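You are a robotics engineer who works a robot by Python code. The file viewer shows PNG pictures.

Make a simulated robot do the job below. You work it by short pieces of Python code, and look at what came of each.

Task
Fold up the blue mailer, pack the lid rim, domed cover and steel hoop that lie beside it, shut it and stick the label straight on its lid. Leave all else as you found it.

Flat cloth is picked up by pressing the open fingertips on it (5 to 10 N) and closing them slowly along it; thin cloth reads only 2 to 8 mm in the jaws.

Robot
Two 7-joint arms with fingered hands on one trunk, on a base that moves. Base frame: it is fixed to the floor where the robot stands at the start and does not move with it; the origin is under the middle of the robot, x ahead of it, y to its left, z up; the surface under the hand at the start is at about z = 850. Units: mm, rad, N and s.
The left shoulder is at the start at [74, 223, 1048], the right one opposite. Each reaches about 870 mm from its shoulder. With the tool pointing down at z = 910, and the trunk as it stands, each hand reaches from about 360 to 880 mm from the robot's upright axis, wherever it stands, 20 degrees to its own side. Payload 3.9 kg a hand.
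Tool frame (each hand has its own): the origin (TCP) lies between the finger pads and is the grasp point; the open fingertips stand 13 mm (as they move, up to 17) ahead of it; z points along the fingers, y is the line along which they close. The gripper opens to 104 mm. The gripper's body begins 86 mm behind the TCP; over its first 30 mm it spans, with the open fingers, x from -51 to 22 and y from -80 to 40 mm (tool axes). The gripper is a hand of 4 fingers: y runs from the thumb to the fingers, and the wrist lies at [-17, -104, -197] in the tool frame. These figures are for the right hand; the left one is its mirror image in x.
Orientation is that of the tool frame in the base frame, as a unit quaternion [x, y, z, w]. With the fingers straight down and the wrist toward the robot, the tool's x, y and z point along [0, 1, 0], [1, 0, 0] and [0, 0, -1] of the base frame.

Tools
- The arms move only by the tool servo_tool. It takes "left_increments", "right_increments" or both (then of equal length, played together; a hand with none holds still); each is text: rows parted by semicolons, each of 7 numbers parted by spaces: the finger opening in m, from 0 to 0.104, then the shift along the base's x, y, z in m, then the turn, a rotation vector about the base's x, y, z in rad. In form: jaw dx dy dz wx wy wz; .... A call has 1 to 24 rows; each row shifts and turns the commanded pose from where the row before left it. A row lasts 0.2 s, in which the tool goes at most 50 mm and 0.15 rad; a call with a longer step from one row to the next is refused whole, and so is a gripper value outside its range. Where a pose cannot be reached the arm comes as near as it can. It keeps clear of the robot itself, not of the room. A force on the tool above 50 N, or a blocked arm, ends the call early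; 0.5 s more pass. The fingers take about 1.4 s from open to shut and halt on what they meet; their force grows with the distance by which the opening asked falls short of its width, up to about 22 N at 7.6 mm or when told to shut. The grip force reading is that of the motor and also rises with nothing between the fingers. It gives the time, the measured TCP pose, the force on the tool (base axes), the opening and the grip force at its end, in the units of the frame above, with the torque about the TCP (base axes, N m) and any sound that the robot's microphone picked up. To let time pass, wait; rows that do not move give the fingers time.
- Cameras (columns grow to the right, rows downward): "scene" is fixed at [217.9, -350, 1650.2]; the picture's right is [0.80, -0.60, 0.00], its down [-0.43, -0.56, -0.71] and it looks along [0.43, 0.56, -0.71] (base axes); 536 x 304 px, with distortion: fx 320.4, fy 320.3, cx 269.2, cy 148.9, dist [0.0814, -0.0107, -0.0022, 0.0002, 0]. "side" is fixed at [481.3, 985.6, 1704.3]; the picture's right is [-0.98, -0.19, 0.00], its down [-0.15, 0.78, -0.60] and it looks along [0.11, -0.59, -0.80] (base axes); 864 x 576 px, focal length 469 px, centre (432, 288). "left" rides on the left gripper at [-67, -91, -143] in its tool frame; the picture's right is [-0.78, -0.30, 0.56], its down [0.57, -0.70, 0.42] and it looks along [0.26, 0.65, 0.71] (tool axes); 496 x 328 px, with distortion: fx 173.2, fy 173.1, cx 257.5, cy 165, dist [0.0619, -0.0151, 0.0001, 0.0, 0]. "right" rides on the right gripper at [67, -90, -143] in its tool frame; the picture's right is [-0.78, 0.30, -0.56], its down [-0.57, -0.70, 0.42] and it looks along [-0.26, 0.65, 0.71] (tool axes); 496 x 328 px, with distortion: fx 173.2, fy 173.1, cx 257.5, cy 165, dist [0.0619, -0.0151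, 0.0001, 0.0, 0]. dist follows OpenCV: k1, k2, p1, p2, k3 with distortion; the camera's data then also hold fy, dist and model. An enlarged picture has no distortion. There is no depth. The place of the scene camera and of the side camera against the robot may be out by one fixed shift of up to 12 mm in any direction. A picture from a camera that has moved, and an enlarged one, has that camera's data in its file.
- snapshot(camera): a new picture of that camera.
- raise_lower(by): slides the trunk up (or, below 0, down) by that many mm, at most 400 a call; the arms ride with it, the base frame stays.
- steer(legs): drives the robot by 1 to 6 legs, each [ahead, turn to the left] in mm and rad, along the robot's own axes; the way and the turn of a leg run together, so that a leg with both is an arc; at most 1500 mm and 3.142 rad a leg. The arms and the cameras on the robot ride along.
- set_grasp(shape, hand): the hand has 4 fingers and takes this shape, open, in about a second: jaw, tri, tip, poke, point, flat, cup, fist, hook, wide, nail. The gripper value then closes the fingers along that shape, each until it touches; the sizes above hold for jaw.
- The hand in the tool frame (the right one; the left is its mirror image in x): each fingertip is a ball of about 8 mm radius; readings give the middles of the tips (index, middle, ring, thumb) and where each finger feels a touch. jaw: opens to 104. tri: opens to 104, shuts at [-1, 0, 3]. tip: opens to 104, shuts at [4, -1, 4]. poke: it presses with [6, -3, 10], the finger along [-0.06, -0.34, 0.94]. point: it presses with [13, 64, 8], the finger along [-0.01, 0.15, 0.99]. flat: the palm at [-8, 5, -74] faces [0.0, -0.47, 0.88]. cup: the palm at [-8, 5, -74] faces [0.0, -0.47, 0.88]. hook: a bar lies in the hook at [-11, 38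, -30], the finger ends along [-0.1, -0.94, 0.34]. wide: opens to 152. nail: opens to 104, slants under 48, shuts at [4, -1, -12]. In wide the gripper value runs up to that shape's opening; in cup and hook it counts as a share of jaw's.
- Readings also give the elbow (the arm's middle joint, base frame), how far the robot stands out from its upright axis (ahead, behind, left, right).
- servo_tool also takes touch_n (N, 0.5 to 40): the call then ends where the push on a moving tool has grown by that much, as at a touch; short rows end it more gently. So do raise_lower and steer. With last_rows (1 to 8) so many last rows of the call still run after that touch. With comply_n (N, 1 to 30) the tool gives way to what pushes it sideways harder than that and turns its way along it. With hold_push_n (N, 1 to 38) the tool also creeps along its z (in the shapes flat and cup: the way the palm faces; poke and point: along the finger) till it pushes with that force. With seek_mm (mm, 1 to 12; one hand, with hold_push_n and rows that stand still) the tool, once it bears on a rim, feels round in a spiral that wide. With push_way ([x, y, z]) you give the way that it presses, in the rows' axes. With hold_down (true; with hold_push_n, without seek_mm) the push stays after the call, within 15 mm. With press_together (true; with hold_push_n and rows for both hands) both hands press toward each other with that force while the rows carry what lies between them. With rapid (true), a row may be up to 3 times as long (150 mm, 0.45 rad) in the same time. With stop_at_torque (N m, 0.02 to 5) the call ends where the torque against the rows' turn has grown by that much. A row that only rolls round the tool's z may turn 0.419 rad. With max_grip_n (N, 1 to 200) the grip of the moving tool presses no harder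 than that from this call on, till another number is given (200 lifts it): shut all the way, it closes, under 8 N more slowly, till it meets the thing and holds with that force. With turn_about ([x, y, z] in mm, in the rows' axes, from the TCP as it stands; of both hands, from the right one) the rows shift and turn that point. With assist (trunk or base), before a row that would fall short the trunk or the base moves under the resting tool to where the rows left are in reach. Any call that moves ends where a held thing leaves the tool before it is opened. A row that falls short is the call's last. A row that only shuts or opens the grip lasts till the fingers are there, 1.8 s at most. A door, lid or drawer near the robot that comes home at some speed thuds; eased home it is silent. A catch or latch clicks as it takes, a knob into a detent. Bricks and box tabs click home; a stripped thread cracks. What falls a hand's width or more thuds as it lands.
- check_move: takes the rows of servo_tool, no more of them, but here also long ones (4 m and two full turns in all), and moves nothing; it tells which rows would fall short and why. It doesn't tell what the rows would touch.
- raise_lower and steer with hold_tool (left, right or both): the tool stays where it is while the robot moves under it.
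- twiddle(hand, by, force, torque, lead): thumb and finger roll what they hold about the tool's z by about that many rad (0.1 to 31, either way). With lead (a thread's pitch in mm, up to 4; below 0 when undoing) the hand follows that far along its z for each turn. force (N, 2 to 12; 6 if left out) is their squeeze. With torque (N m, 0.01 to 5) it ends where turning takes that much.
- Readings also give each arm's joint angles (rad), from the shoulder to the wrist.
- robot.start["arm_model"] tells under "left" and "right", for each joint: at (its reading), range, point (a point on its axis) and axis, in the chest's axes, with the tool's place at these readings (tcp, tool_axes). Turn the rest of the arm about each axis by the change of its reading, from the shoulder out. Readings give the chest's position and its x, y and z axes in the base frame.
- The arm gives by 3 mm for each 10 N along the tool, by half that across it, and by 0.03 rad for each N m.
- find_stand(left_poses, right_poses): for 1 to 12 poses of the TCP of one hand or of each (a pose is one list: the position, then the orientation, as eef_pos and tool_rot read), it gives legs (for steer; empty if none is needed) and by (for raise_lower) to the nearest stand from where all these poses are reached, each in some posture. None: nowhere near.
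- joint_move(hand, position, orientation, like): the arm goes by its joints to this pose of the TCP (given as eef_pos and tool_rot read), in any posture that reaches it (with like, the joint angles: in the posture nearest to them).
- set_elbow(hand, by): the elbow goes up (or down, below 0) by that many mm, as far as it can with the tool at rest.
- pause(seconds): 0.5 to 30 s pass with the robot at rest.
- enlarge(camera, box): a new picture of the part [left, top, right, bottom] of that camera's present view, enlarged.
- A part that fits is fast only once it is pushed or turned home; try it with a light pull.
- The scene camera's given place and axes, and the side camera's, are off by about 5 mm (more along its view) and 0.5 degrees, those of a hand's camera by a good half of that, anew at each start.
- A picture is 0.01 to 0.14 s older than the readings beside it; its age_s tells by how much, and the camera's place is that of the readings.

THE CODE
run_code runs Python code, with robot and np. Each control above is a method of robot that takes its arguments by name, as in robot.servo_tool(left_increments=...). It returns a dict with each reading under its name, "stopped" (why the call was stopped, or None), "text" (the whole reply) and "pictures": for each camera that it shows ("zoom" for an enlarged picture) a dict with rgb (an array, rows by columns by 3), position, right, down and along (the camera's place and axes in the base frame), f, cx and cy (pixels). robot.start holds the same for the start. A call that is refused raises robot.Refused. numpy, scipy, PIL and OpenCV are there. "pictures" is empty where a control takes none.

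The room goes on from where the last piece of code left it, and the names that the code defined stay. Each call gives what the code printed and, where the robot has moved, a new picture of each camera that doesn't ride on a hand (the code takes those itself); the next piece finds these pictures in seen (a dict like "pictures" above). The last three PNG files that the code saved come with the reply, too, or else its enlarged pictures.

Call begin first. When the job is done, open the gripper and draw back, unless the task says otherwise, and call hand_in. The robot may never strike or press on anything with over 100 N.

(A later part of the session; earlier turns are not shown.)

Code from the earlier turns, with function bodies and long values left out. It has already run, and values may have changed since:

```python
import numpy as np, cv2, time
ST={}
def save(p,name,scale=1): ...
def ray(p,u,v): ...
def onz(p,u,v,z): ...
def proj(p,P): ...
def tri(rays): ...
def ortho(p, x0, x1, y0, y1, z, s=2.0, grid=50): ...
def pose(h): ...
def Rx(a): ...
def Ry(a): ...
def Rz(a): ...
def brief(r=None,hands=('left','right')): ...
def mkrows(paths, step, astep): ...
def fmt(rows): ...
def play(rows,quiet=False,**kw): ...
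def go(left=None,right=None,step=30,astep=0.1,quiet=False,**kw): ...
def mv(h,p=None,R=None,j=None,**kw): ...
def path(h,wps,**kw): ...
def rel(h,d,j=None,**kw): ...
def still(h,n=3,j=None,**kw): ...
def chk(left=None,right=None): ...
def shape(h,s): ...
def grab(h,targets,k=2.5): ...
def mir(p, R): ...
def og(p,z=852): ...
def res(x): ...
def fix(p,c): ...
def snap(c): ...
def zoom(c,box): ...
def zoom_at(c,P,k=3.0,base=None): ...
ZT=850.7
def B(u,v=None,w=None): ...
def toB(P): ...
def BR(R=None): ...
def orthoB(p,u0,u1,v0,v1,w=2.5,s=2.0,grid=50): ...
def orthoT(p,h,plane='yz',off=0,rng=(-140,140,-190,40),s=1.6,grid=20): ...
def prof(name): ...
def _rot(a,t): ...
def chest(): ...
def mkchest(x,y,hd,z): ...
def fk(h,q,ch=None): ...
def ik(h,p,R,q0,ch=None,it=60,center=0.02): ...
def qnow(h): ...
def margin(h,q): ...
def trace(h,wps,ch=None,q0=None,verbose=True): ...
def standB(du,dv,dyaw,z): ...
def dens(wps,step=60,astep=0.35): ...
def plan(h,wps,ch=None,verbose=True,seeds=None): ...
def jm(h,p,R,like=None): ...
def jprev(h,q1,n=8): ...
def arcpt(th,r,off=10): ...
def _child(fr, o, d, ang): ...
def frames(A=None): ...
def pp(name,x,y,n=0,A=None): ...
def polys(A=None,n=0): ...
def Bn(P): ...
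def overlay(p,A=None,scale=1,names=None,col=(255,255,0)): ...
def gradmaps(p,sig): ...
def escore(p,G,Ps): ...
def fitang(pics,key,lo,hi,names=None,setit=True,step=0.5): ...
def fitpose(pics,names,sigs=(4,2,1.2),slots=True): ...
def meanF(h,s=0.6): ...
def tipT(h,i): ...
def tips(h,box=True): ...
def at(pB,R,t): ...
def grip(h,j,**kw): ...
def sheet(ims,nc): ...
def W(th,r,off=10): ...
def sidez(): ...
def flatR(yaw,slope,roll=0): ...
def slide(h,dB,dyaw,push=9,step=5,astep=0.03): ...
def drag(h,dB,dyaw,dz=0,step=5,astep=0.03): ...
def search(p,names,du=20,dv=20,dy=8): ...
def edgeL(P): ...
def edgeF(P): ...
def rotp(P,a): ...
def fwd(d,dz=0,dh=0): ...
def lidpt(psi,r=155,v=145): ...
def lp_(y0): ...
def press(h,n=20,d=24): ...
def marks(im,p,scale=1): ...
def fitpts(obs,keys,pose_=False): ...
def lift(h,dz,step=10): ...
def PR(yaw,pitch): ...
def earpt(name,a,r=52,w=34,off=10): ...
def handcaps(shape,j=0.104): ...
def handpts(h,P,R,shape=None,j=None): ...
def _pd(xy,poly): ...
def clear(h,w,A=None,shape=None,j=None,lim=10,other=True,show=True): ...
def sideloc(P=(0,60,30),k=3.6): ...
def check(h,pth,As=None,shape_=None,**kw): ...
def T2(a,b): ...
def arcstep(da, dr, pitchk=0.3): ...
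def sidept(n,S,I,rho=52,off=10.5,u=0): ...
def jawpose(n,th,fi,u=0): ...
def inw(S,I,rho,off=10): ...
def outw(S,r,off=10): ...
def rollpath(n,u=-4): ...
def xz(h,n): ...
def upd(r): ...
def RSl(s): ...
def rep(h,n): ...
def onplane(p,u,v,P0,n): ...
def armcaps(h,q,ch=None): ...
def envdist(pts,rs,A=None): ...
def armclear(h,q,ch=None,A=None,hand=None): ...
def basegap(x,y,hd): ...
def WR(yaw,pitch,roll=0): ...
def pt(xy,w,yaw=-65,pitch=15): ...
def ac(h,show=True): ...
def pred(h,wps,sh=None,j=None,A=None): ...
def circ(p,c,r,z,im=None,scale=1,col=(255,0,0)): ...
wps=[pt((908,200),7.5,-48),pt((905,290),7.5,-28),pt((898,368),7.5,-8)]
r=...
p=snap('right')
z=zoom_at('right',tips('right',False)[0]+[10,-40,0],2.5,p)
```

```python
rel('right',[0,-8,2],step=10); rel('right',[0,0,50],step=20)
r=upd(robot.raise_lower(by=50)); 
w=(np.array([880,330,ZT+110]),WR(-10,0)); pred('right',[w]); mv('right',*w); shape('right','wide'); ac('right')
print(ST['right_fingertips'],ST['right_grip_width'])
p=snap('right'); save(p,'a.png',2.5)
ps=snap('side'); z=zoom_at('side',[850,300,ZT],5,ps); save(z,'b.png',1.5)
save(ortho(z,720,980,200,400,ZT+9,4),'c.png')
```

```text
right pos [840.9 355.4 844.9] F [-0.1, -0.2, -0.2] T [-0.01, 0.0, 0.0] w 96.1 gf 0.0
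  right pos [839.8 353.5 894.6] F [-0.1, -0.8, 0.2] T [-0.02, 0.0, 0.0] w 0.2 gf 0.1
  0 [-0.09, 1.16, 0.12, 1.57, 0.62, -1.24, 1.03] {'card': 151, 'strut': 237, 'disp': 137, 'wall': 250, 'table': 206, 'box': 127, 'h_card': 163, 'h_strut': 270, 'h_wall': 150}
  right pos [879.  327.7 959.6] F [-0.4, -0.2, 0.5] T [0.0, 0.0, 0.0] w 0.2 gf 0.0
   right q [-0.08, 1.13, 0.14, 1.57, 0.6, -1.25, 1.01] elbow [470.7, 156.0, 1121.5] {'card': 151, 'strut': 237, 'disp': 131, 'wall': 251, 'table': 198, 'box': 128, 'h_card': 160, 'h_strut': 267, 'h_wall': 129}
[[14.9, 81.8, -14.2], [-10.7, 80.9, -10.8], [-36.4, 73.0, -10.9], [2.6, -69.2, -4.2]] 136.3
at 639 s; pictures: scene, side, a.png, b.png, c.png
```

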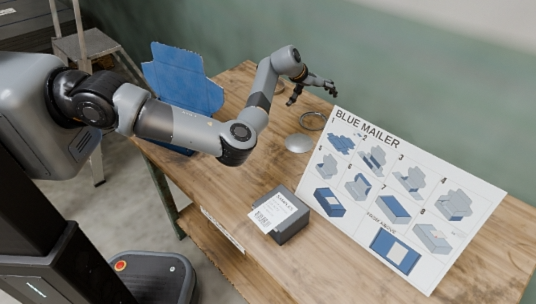

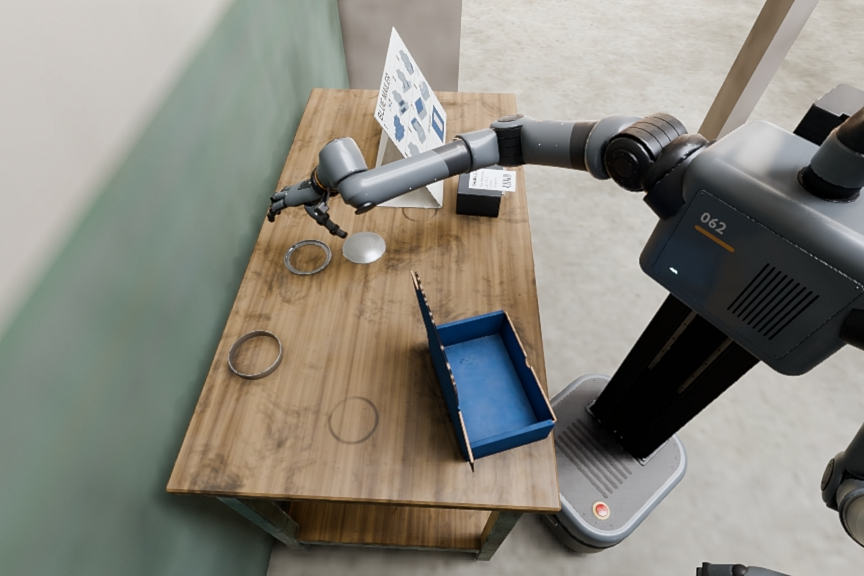

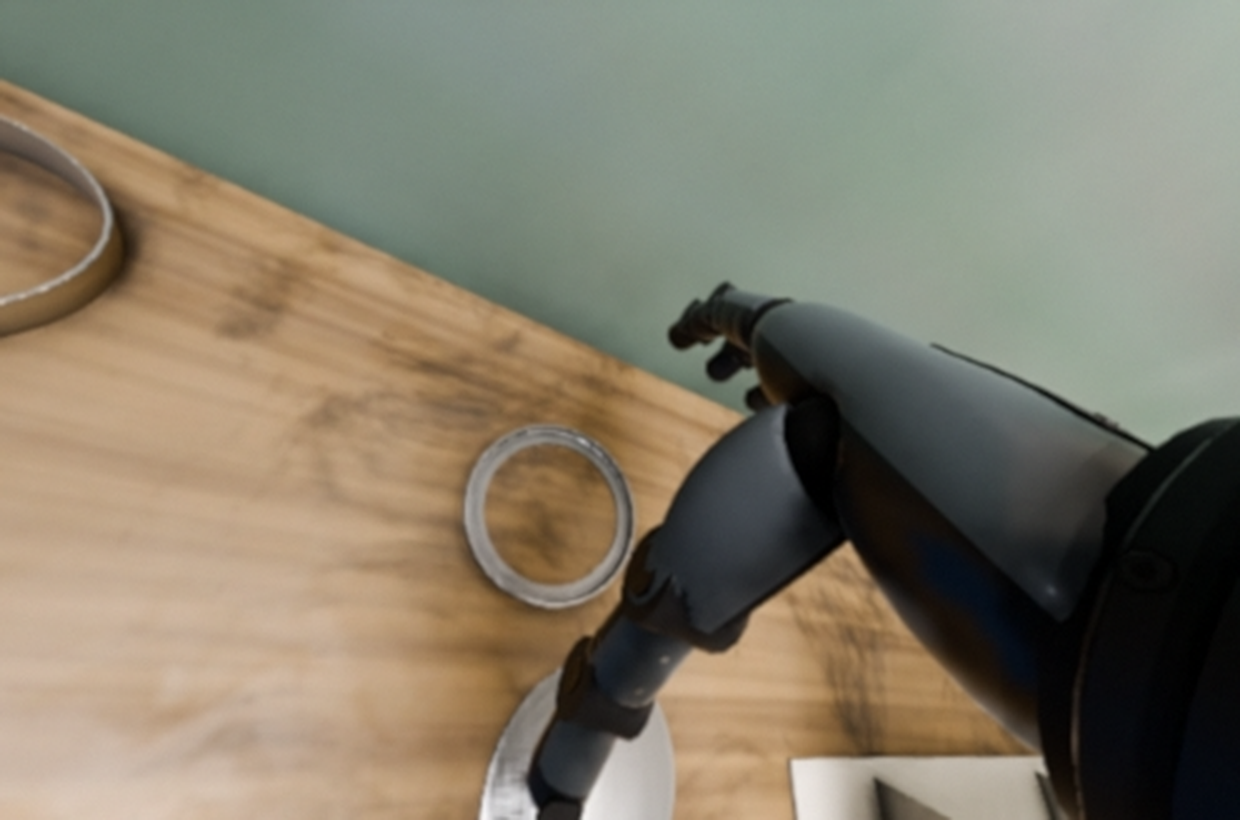

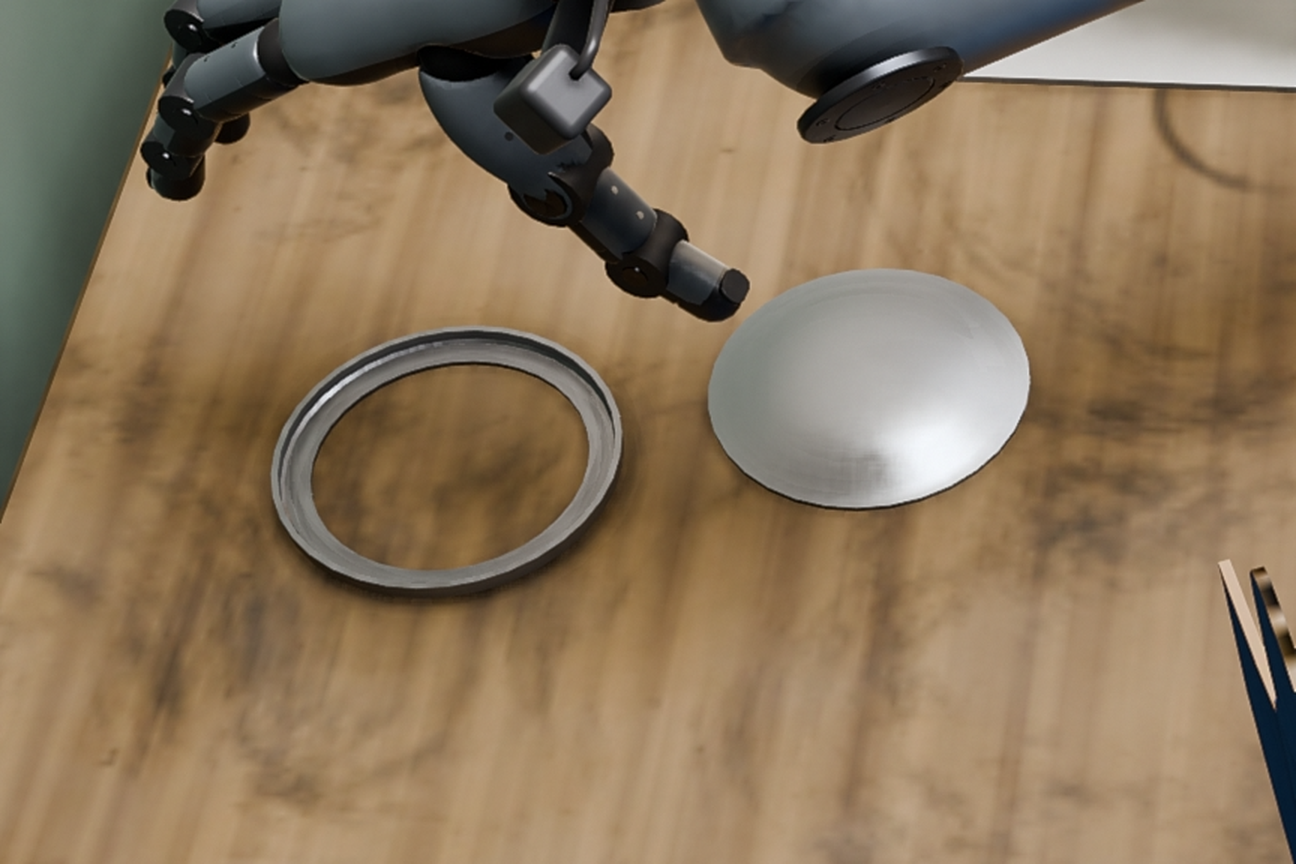

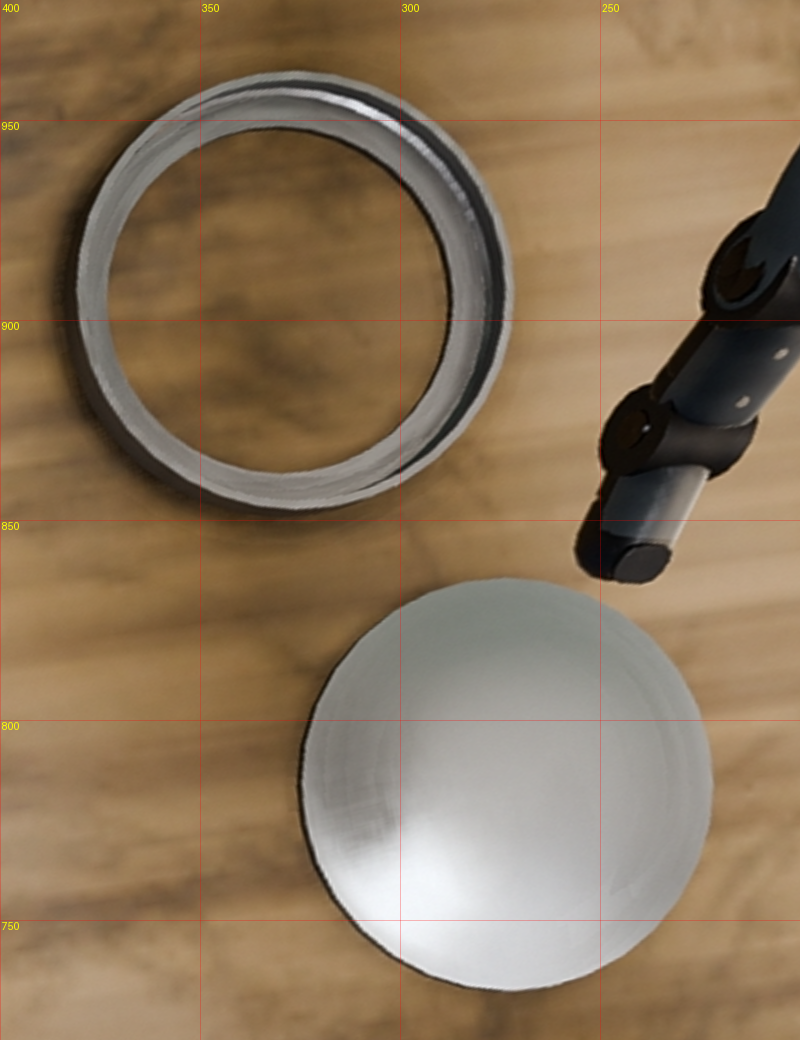

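```python
z=zoom_at('right',[907,326,ZT+5],3.5,p); save(ortho(z,835,980,255,400,ZT+9,5,25),'c.png')
for j in (0.135,0.125,0.118,0.110,0.104,0.125):
    grip('right',j); still('right',3,quiet=True); print(j,ST['right_grip_width'],ST['right_fingertips'])
```

```text
0.135 134.8 [[14.6, 73.6, -7.3], [-11.2, 76.2, -6.9], [-36.1, 75.3, -10.0], [0.3, -76.9, -7.6]]
0.125 124.6 [[13.2, 68.7, -3.8], [-11.6, 69.3, -2.1], [-35.2, 69.7, -6.2], [-0.2, -70.6, -3.6]]
0.118 116.4 [[13.1, 66.0, -1.1], [-10.8, 67.0, -0.5], [-35.6, 66.5, -4.4], [0.3, -66.9, -2.4]]
0.11 109.9 [[13.1, 61.8, 0.6], [-11.1, 63.6, 2.3], [-35.1, 62.1, -1.2], [0.1, -62.5, -0.6]]
0.104 100.0 [[12.1, 58.1, 3.2], [-10.5, 60.6, 3.6], [-35.5, 58.5, -0.4], [-0.2, -59.4, 1.0]]
0.125 125.6 [[12.6, 69.4, -3.6], [-10.4, 69.5, -2.3], [-36.5, 70.4, -5.7], [0.5, -71.2, -3.7]]
at 651 s; pictures: scene, side, c.png
```

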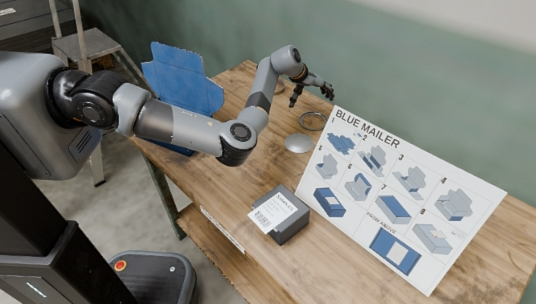

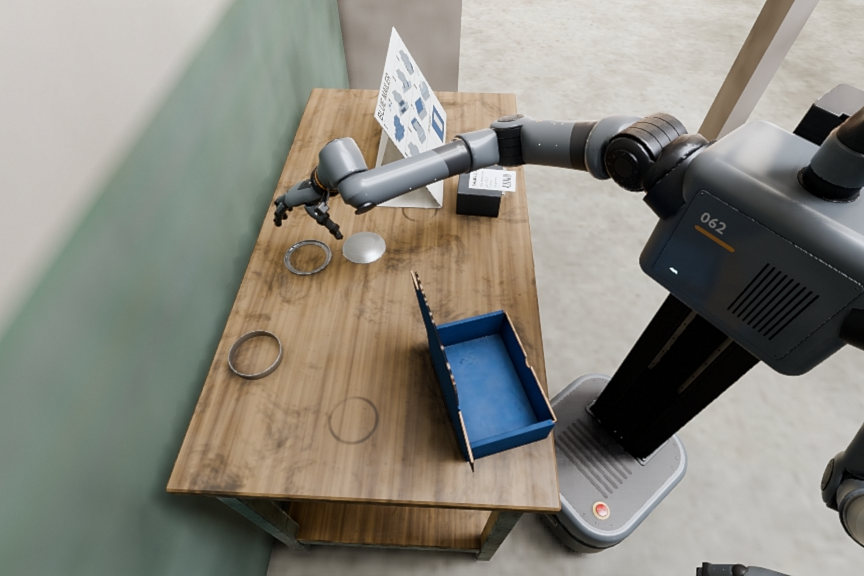

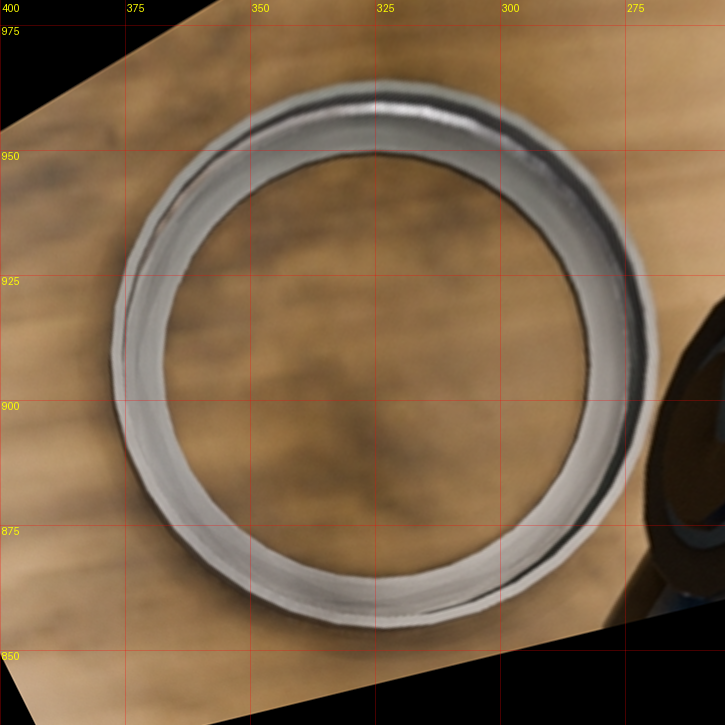

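```python
R=WR(-15,1.0); c=np.array([909,324.,0])
def over(c,R,w,tx=-1.0): 
    return np.array([c[0],c[1],ZT+w])-R.apply([tx,0,0]),R
pred('right',[over(c,R,40),over(c,R,6)],j=0.122)
mv('right',*over(c,R,30),j=0.122); mv('right',*over(c,R,18),step=10)
print(pose('right')[0]-over(c,R,18)[0])
r=rel('right',[0,0,-16],step=4,touch_n=2.5); print(tips('right',False), r.get('right_touch')); ac('right')
p=snap('right'); z=zoom_at('right',[909,324,ZT+5],2,p); save(z,'a.png',2)
ps=snap('side'); z=zoom_at('side',[900,324,ZT+10],6,ps); save(z,'b.png',1.2)
```

```text
0 [0.06, 1.06, -0.05, 1.32, 0.49, -1.11, 1.1] {'card': 139, 'strut': 230, 'disp': 127, 'wall': 224, 'table': 149, 'box': 126, 'h_card': 168, 'h_strut': 261, 'h_wall': 114}
  0 [0.09, 1.02, -0.1, 1.25, 0.45, -1.04, 1.12] {'card': 138, 'strut': 230, 'disp': 123, 'wall': 224, 'table': 115, 'box': 125, 'h_card': 173, 'h_strut': 256, 'h_wall': 114}
  right pos [911.  327.4 883. ] F [-0.2, -0.1, -0.1] T [0.0, -0.03, -0.04] w 120.3 gf 0.1
  right pos [908.9 324.4 867.3] F [0.2, -0.2, 0.9] T [-0.01, -0.01, -0.03] w 121.6 gf 0.0
[-0.4 -0.6 -1.4]
STOPPED: stopped in row 4 (right hand): the force on the tool changed by as much as was asked; the commanded pose now lies on the row's line, as far along as the tool got
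  * stopped in row 4 (right hand) : the force on the tool changed by as much as was asked; the commanded pose now lies on the row's line, as far along as the tool got
  right pos [909.1 324.3 855.6] F [0.3, 0.5, 0.1] T [0.03, 0.01, 0.01] w 121.6 gf 0.0
[[977.  319.3 858.7]
 [973.4 295.9 858.7]
 [966.6 272.  861.6]
 [841.9 341.8 858.5]] None
   right q [0.09, 1.0, -0.08, 1.24, 0.44, -1.03, 1.1] elbow [480.3, 198.4, 1087.6] {'card': 138, 'strut': 231, 'disp': 121, 'wall': 224, 'table': 113, 'box': 125, 'h_card': 171, 'h_strut': 253, 'h_wall': 114}
at 654 s; pictures: scene, side, a.png, b.png
```

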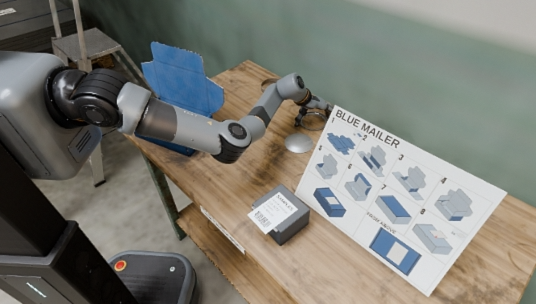

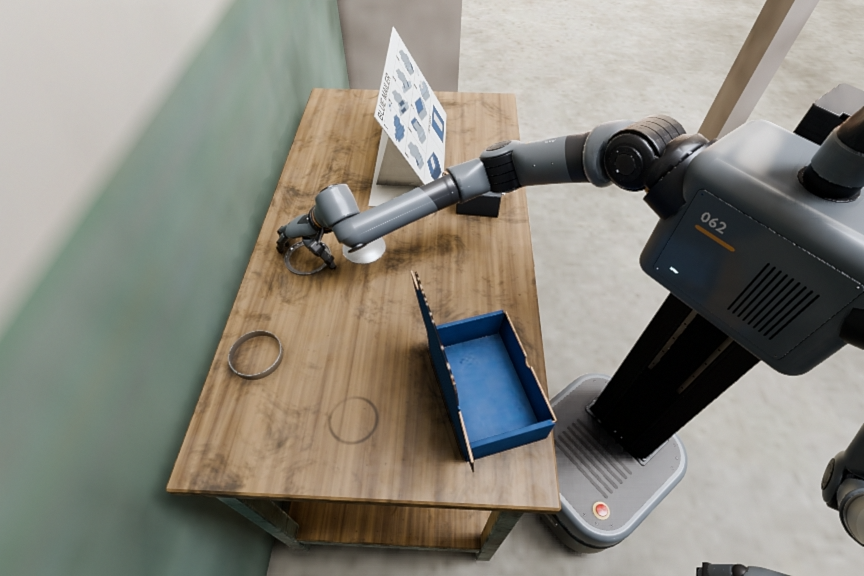

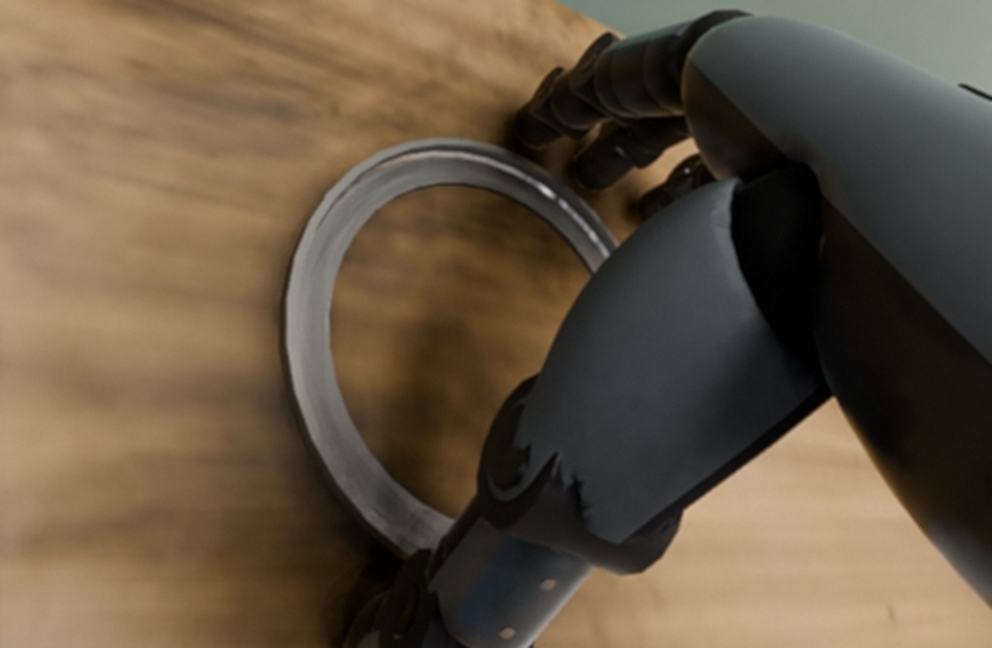

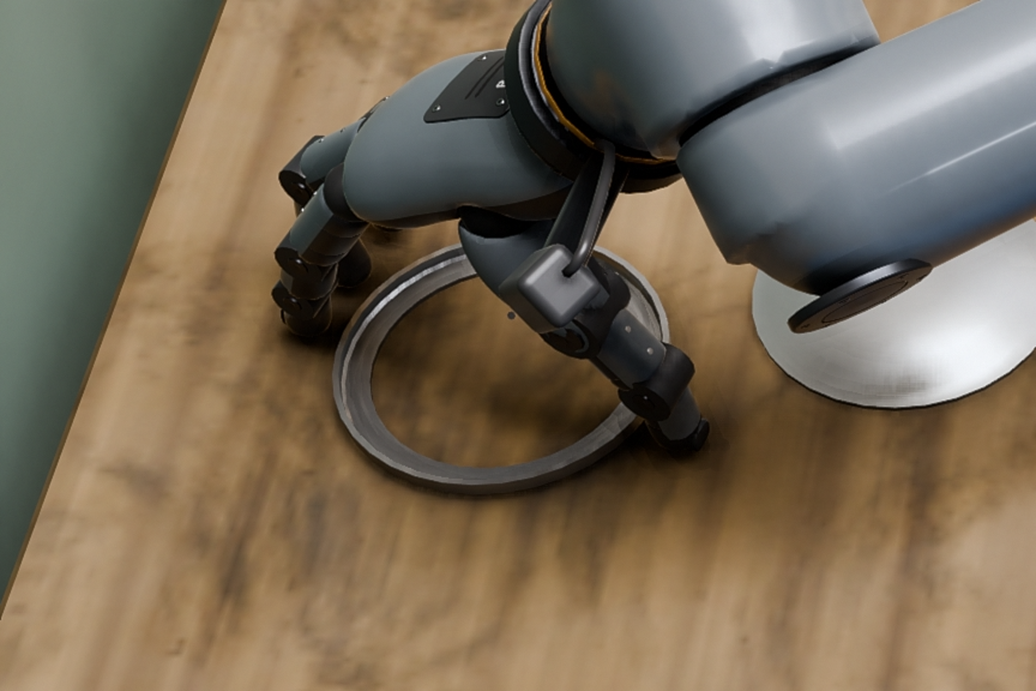

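```python
r=play({'right':[[0.116,0,0,0.0015,0,0,0],[0.111,0,0,0.0015,0,0,0],[0.111,0,0,0,0,0,0]]}); print(tips('right',False)[:,2]-ZT, r.get('right_touch'))
r=grip('right',0.09,max_grip_n=8); brief(r,['right']); r=still('right',3); print(tips('right',False)[:,2]-ZT, r.get('right_touch'),ST['right_fingertips'])
r=rel('right',[0,0,24],step=6); print(r.get('right_touch')); print(meanF('right',1.0))
p=snap('right'); z=zoom_at('right',pose('right')[0],2,p); save(z,'a.png',2)
ps=snap('side'); z=zoom_at('side',[900,324,ZT+20],6,ps); save(z,'b.png',1.2)
```

```text
STOPPED: stopped in row 3 (right hand): the held thing left the tool; the commanded pose is now the measured one
  * stopped in row 3 (right hand) : the held thing left the tool; the commanded pose is now the measured one
  right pos [908.2 324.9 861. ] F [0.2, -0.1, 1.8] T [0.01, 0.04, -0.01] w 111.0 gf 10.8
[ 9.5  9.7 11.   8.1] [[11.4, 55.5, 3.5], [-9.9, 56.6, 3.5], None, [-1.6, -52.8, 4.1]]
  right pos [908.1 325.4 862.3] F [1.2, 0.7, 5.1] T [0.0, -0.06, -0.05] w 99.3 gf 7.8
  right pos [908.  325.3 862.8] F [0.2, 0.8, 5.5] T [0.02, -0.1, -0.01] w 99.7 gf 4.6
[11.1 10.4 14.2  8.6] [[11.4, 53.7, 6.9], [-9.5, 55.7, 7.1], None, [-2.0, -51.9, 5.1]] [[12.1, 58.4, 2.4], [-10.8, 60.4, 3.0], [-34.5, 51.0, -1.2], [-0.1, -58.3, 2.1]]
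STOPPED: stopped in row 4 (right hand): the held thing left the tool; the commanded pose is now the measured one
  * stopped in row 4 (right hand) : the held thing left the tool; the commanded pose is now the measured one
  right pos [908.1 327.2 873.5] F [0.6, -0.1, -0.5] T [0.02, 0.03, -0.01] w 92.4 gf 0.1
None
(array([-0.1, -0.1, -0.2]), None)
at 659 s; pictures: scene, side, a.png, b.png
```

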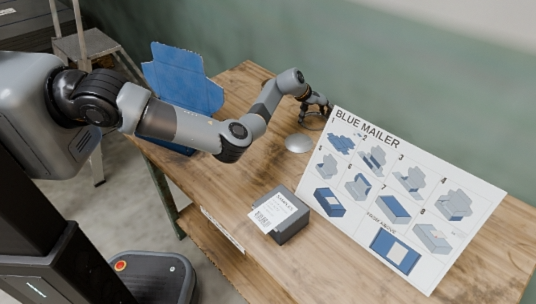

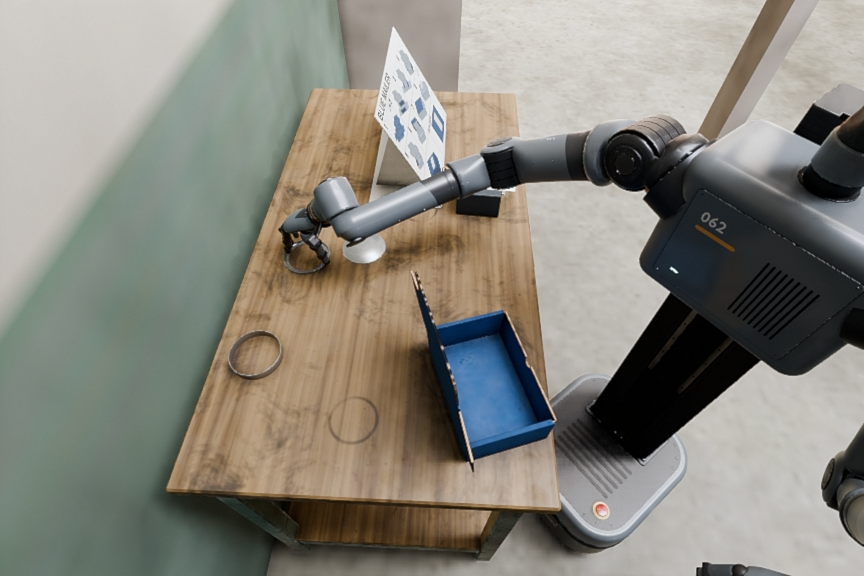

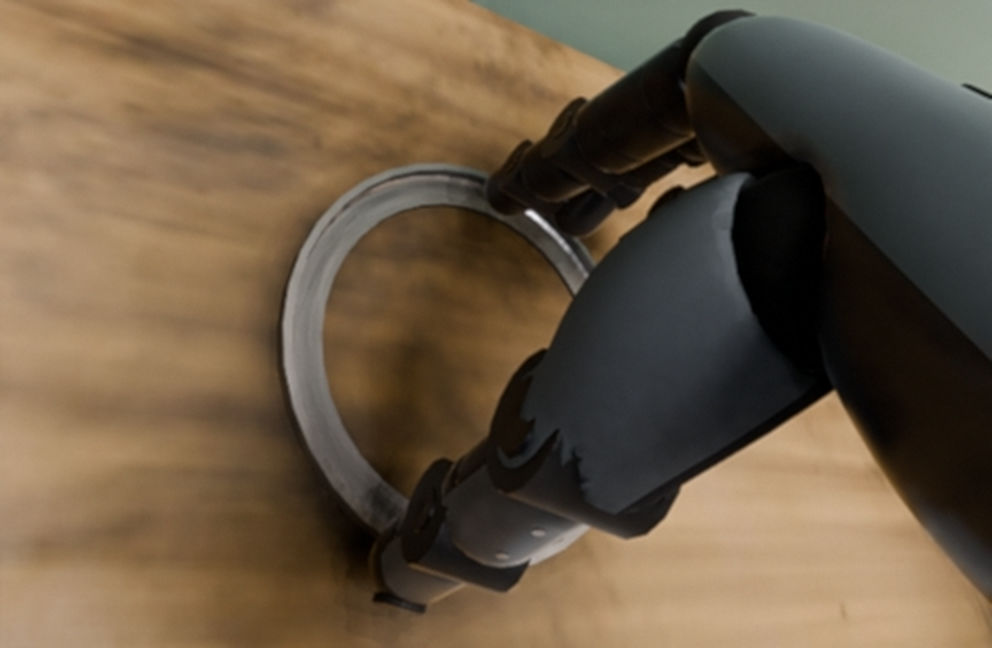

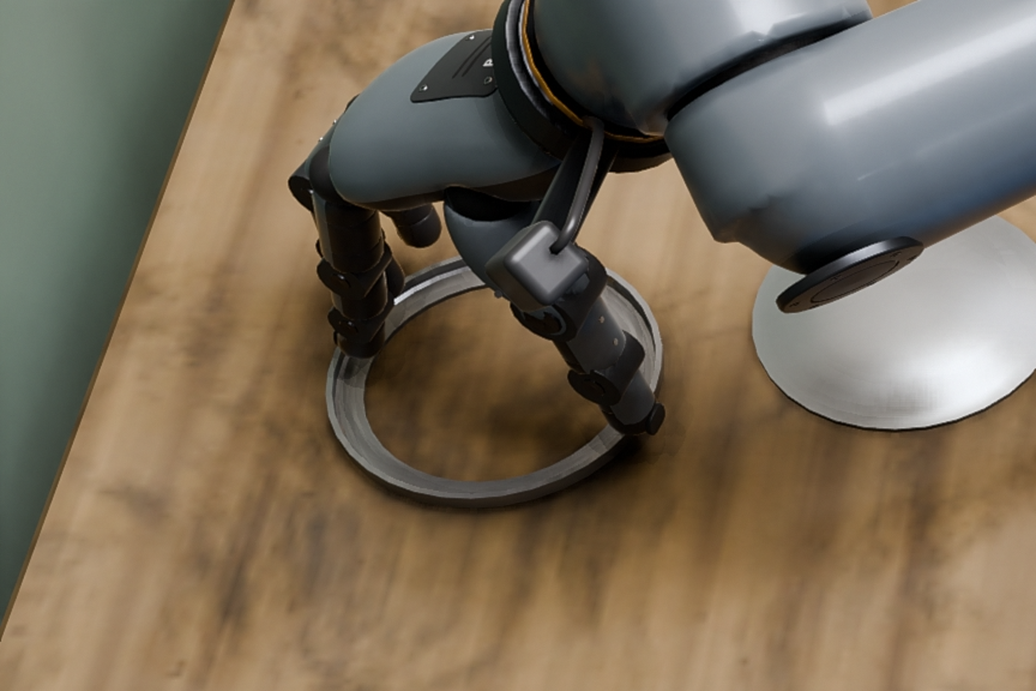

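```python
grip('right',0.119); 
p=snap('right'); z=zoom_at('right',[909,324,ZT+5],2,p); save(ortho(z,835,980,255,400,ZT+7,5,25),'c.png')
R=WR(-15,0.5)
mv('right',*over(c,R,16),step=10); print(pose('right')[0]-over(c,R,16)[0])
```

```text
right pos [909.2 324.5 867. ] F [-0.5, -0.9, 0.3] T [0.0, -0.01, -0.01] w 115.8 gf 0.1
[-0.1 -0.5  0.3]
at 661 s; pictures: scene, side, c.png
```

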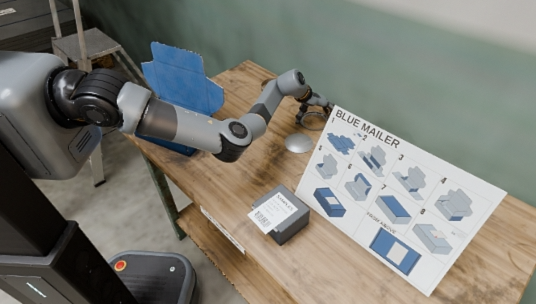

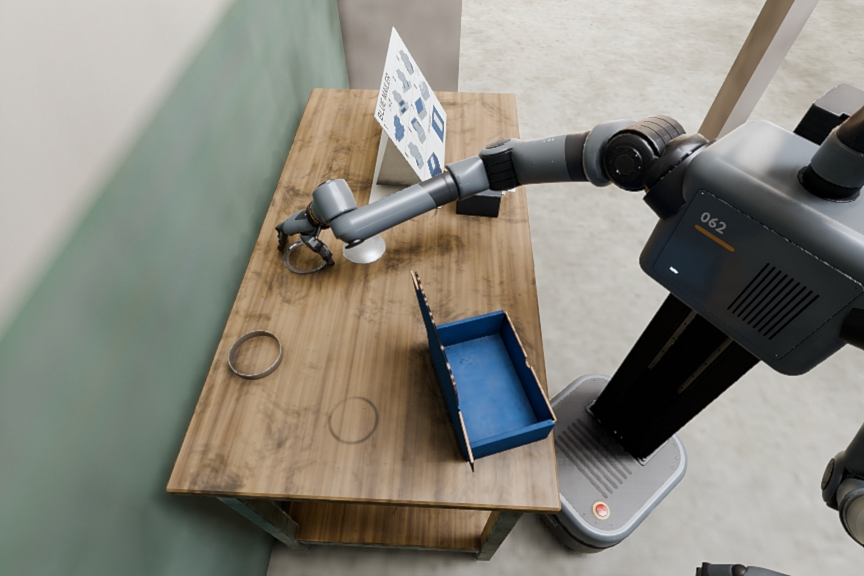

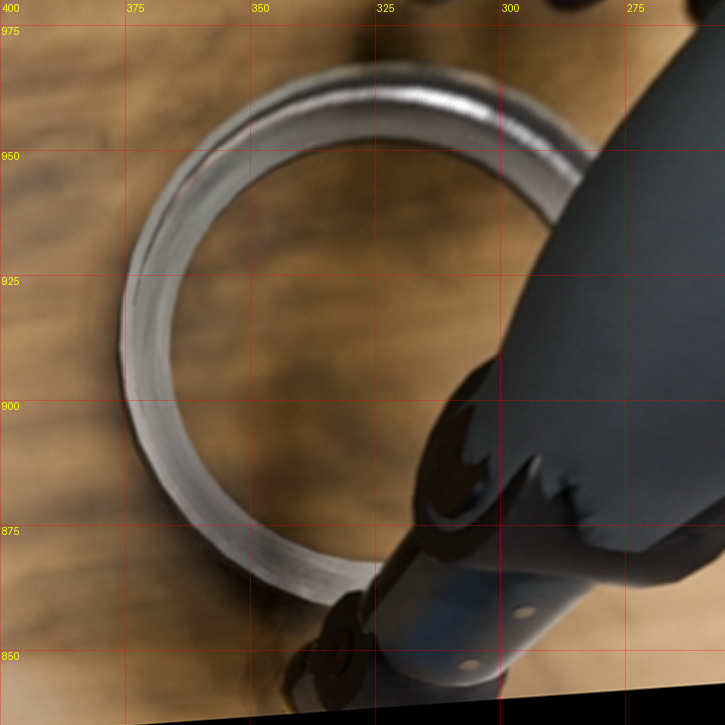

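```python
c=np.array([912,322.,0]); mv('right',*over(c,R,14),step=10)
r=rel('right',[0,0,-12],step=3,touch_n=3); print(tips('right',False)[:,2]-ZT, r.get('right_touch'))
r=still('right',3,j=0.113); print(tips('right',False)[:,2]-ZT, r.get('right_touch'))
r=still('right',3,j=0.108,max_grip_n=8); print(tips('right',False)[:,2]-ZT, r.get('right_touch'),ST['right_fingertips'])
```

```text
right pos [912.9 323.1 865.5] F [-1.1, -0.2, 0.5] T [0.03, -0.02, 0.02] w 115.8 gf 0.1
STOPPED: stopped in row 4 (right hand): the force on the tool changed by as much as was asked; the commanded pose now lies on the row's line, as far along as the tool got
  * stopped in row 4 (right hand) : the force on the tool changed by as much as was asked; the commanded pose now lies on the row's line, as far along as the tool got
  right pos [913.9 323.4 857.9] F [0.1, -0.8, 1.6] T [0.0, -0.03, -0.03] w 119.7 gf 0.0
[ 9.5  8.  11.5 10.1] [None, [-11.5, 70.8, 8.5], None, None]
  right pos [913.9 322.7 859.7] F [0.2, -0.1, 3.5] T [-0.04, -0.12, 0.01] w 113.3 gf 3.9
[8.6 8.8 9.2 8.6] [[9.4, 55.3, 2.6], [-12.4, 65.5, 9.0], None, [-0.3, -55.6, 4.5]]
  right pos [914.5 323.4 861.2] F [2.4, -0.1, 6.2] T [0.02, -0.06, -0.05] w 99.6 gf 2.3
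[ 7.6  8.6 10.4  8.8] [[11.1, 52.0, 5.3], [-9.7, 53.4, 5.2], [-30.6, 46.8, 4.9], [-1.4, -54.6, 3.2]] [[12.0, 57.0, 3.6], [-10.3, 59.2, 2.6], [-34.4, 50.5, 0.6], [-0.6, -60.3, 0.9]]
at 666 s; pictures: scene, side
```

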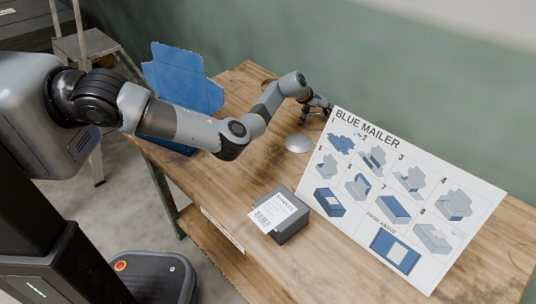

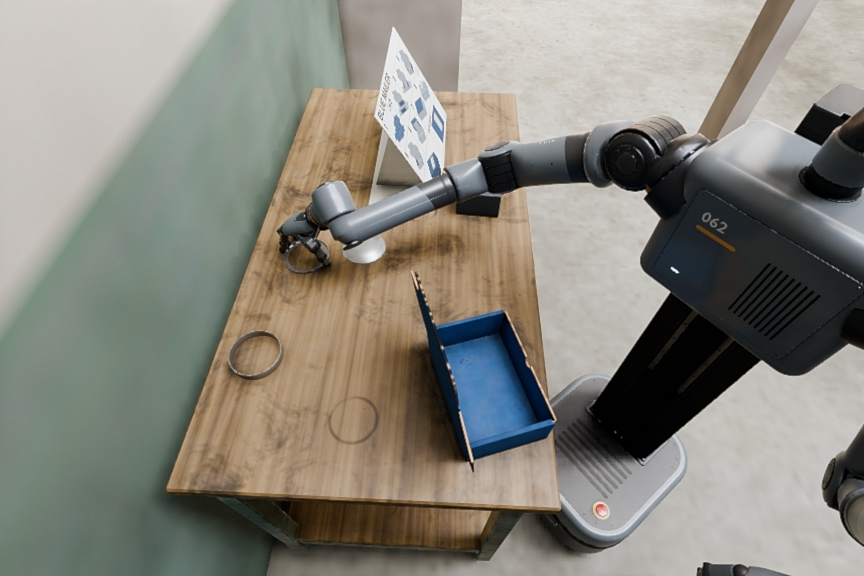

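```python
r=rel('right',[0,0,4],step=2); print(r.get('right_touch'),ST['right_fingertips'])
r=rel('right',[0,0,20],step=5); print(r.get('right_touch'),ST['right_fingertips']); print(meanF('right',1.0))
p=snap('right'); z=zoom_at('right',pose('right')[0],2,p); save(z,'a.png',2)
ps=snap('side'); z=zoom_at('side',[900,324,ZT+20],6,ps); save(z,'b.png',1.2)
```

```text
right pos [913.7 322.7 862.4] F [0.4, -0.9, 2.5] T [0.0, -0.09, 0.01] w 118.3 gf 1.8
[[10.3, 50.7, 5.2], [-11.1, 53.5, 7.2], None, [-0.9, -55.0, 5.3]] [[11.5, 56.5, 4.0], [-10.9, 59.4, 4.1], [-34.4, 51.4, 0.2], [-0.3, -60.0, 1.4]]
STOPPED: stopped in row 4 (right hand): the held thing left the tool; the commanded pose is now the measured one
  * stopped in row 4 (right hand) : the held thing left the tool; the commanded pose is now the measured one
  right pos [913.1 324.2 873.1] F [-0.1, 0.1, 1.2] T [-0.01, 0.04, -0.04] w 107.1 gf 0.1
None [[12.5, 57.6, 2.9], [-10.9, 60.9, 2.8], [-34.7, 61.4, -0.6], [-0.1, -61.9, -0.5]]
(array([-0.3, -0.2, -0. ]), None)
at 668 s; pictures: scene, side, a.png, b.png
```

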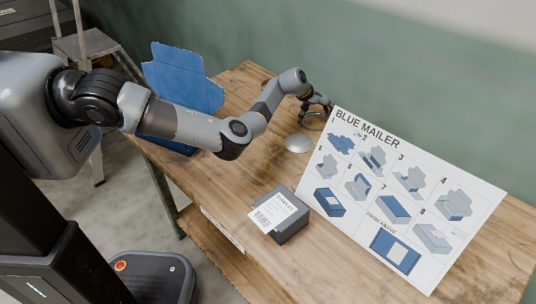

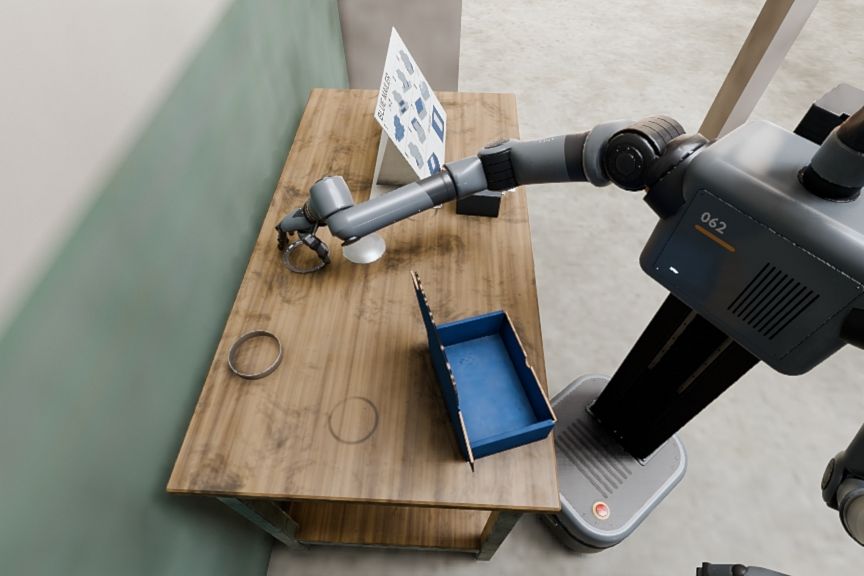

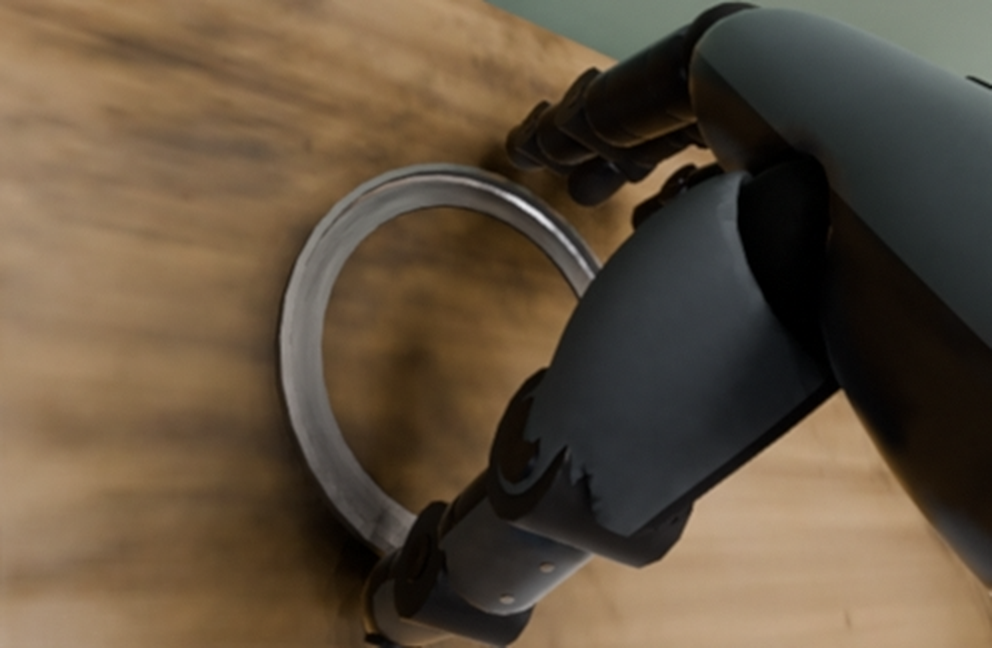

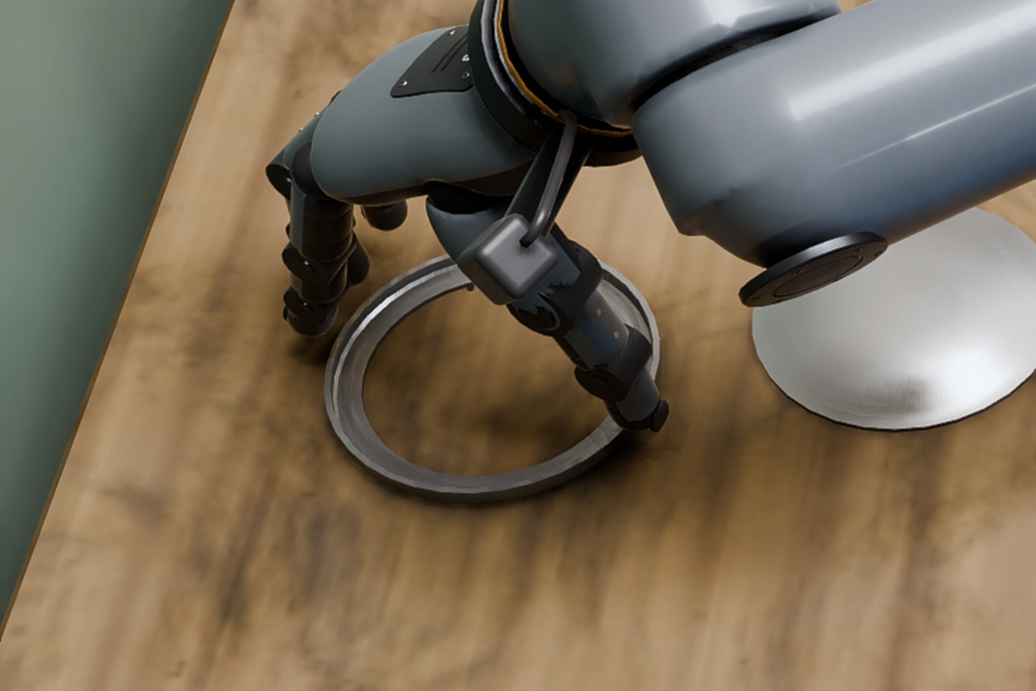

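```python
rel('right',[0,0,30],step=15)
shape('right','nail'); grip('right',0.026,max_grip_n=200); still('right',3); print(ST['right_fingertips'])
p=snap('right'); z=zoom_at('right',[909,324,ZT+5],2.5,p); save(ortho(z,835,980,255,400,ZT+7,5,25),'c.png'); save(z,'a.png',2)
```

```text
right pos [914.9 323.2 902.6] F [0.4, -0.2, 0.1] T [-0.01, 0.0, -0.01] w 107.1 gf 0.1
  right pos [915.1 323.2 902.3] F [-0.4, -0.6, -0.1] T [-0.02, 0.01, 0.0] w 26.1 gf 0.0
[[9.0, 18.7, -12.1], [-11.0, -3.6, -45.9], [-29.7, -6.6, -53.6], [1.7, -21.7, -12.4]]
at 673 s; pictures: scene, side, c.png, a.png
```

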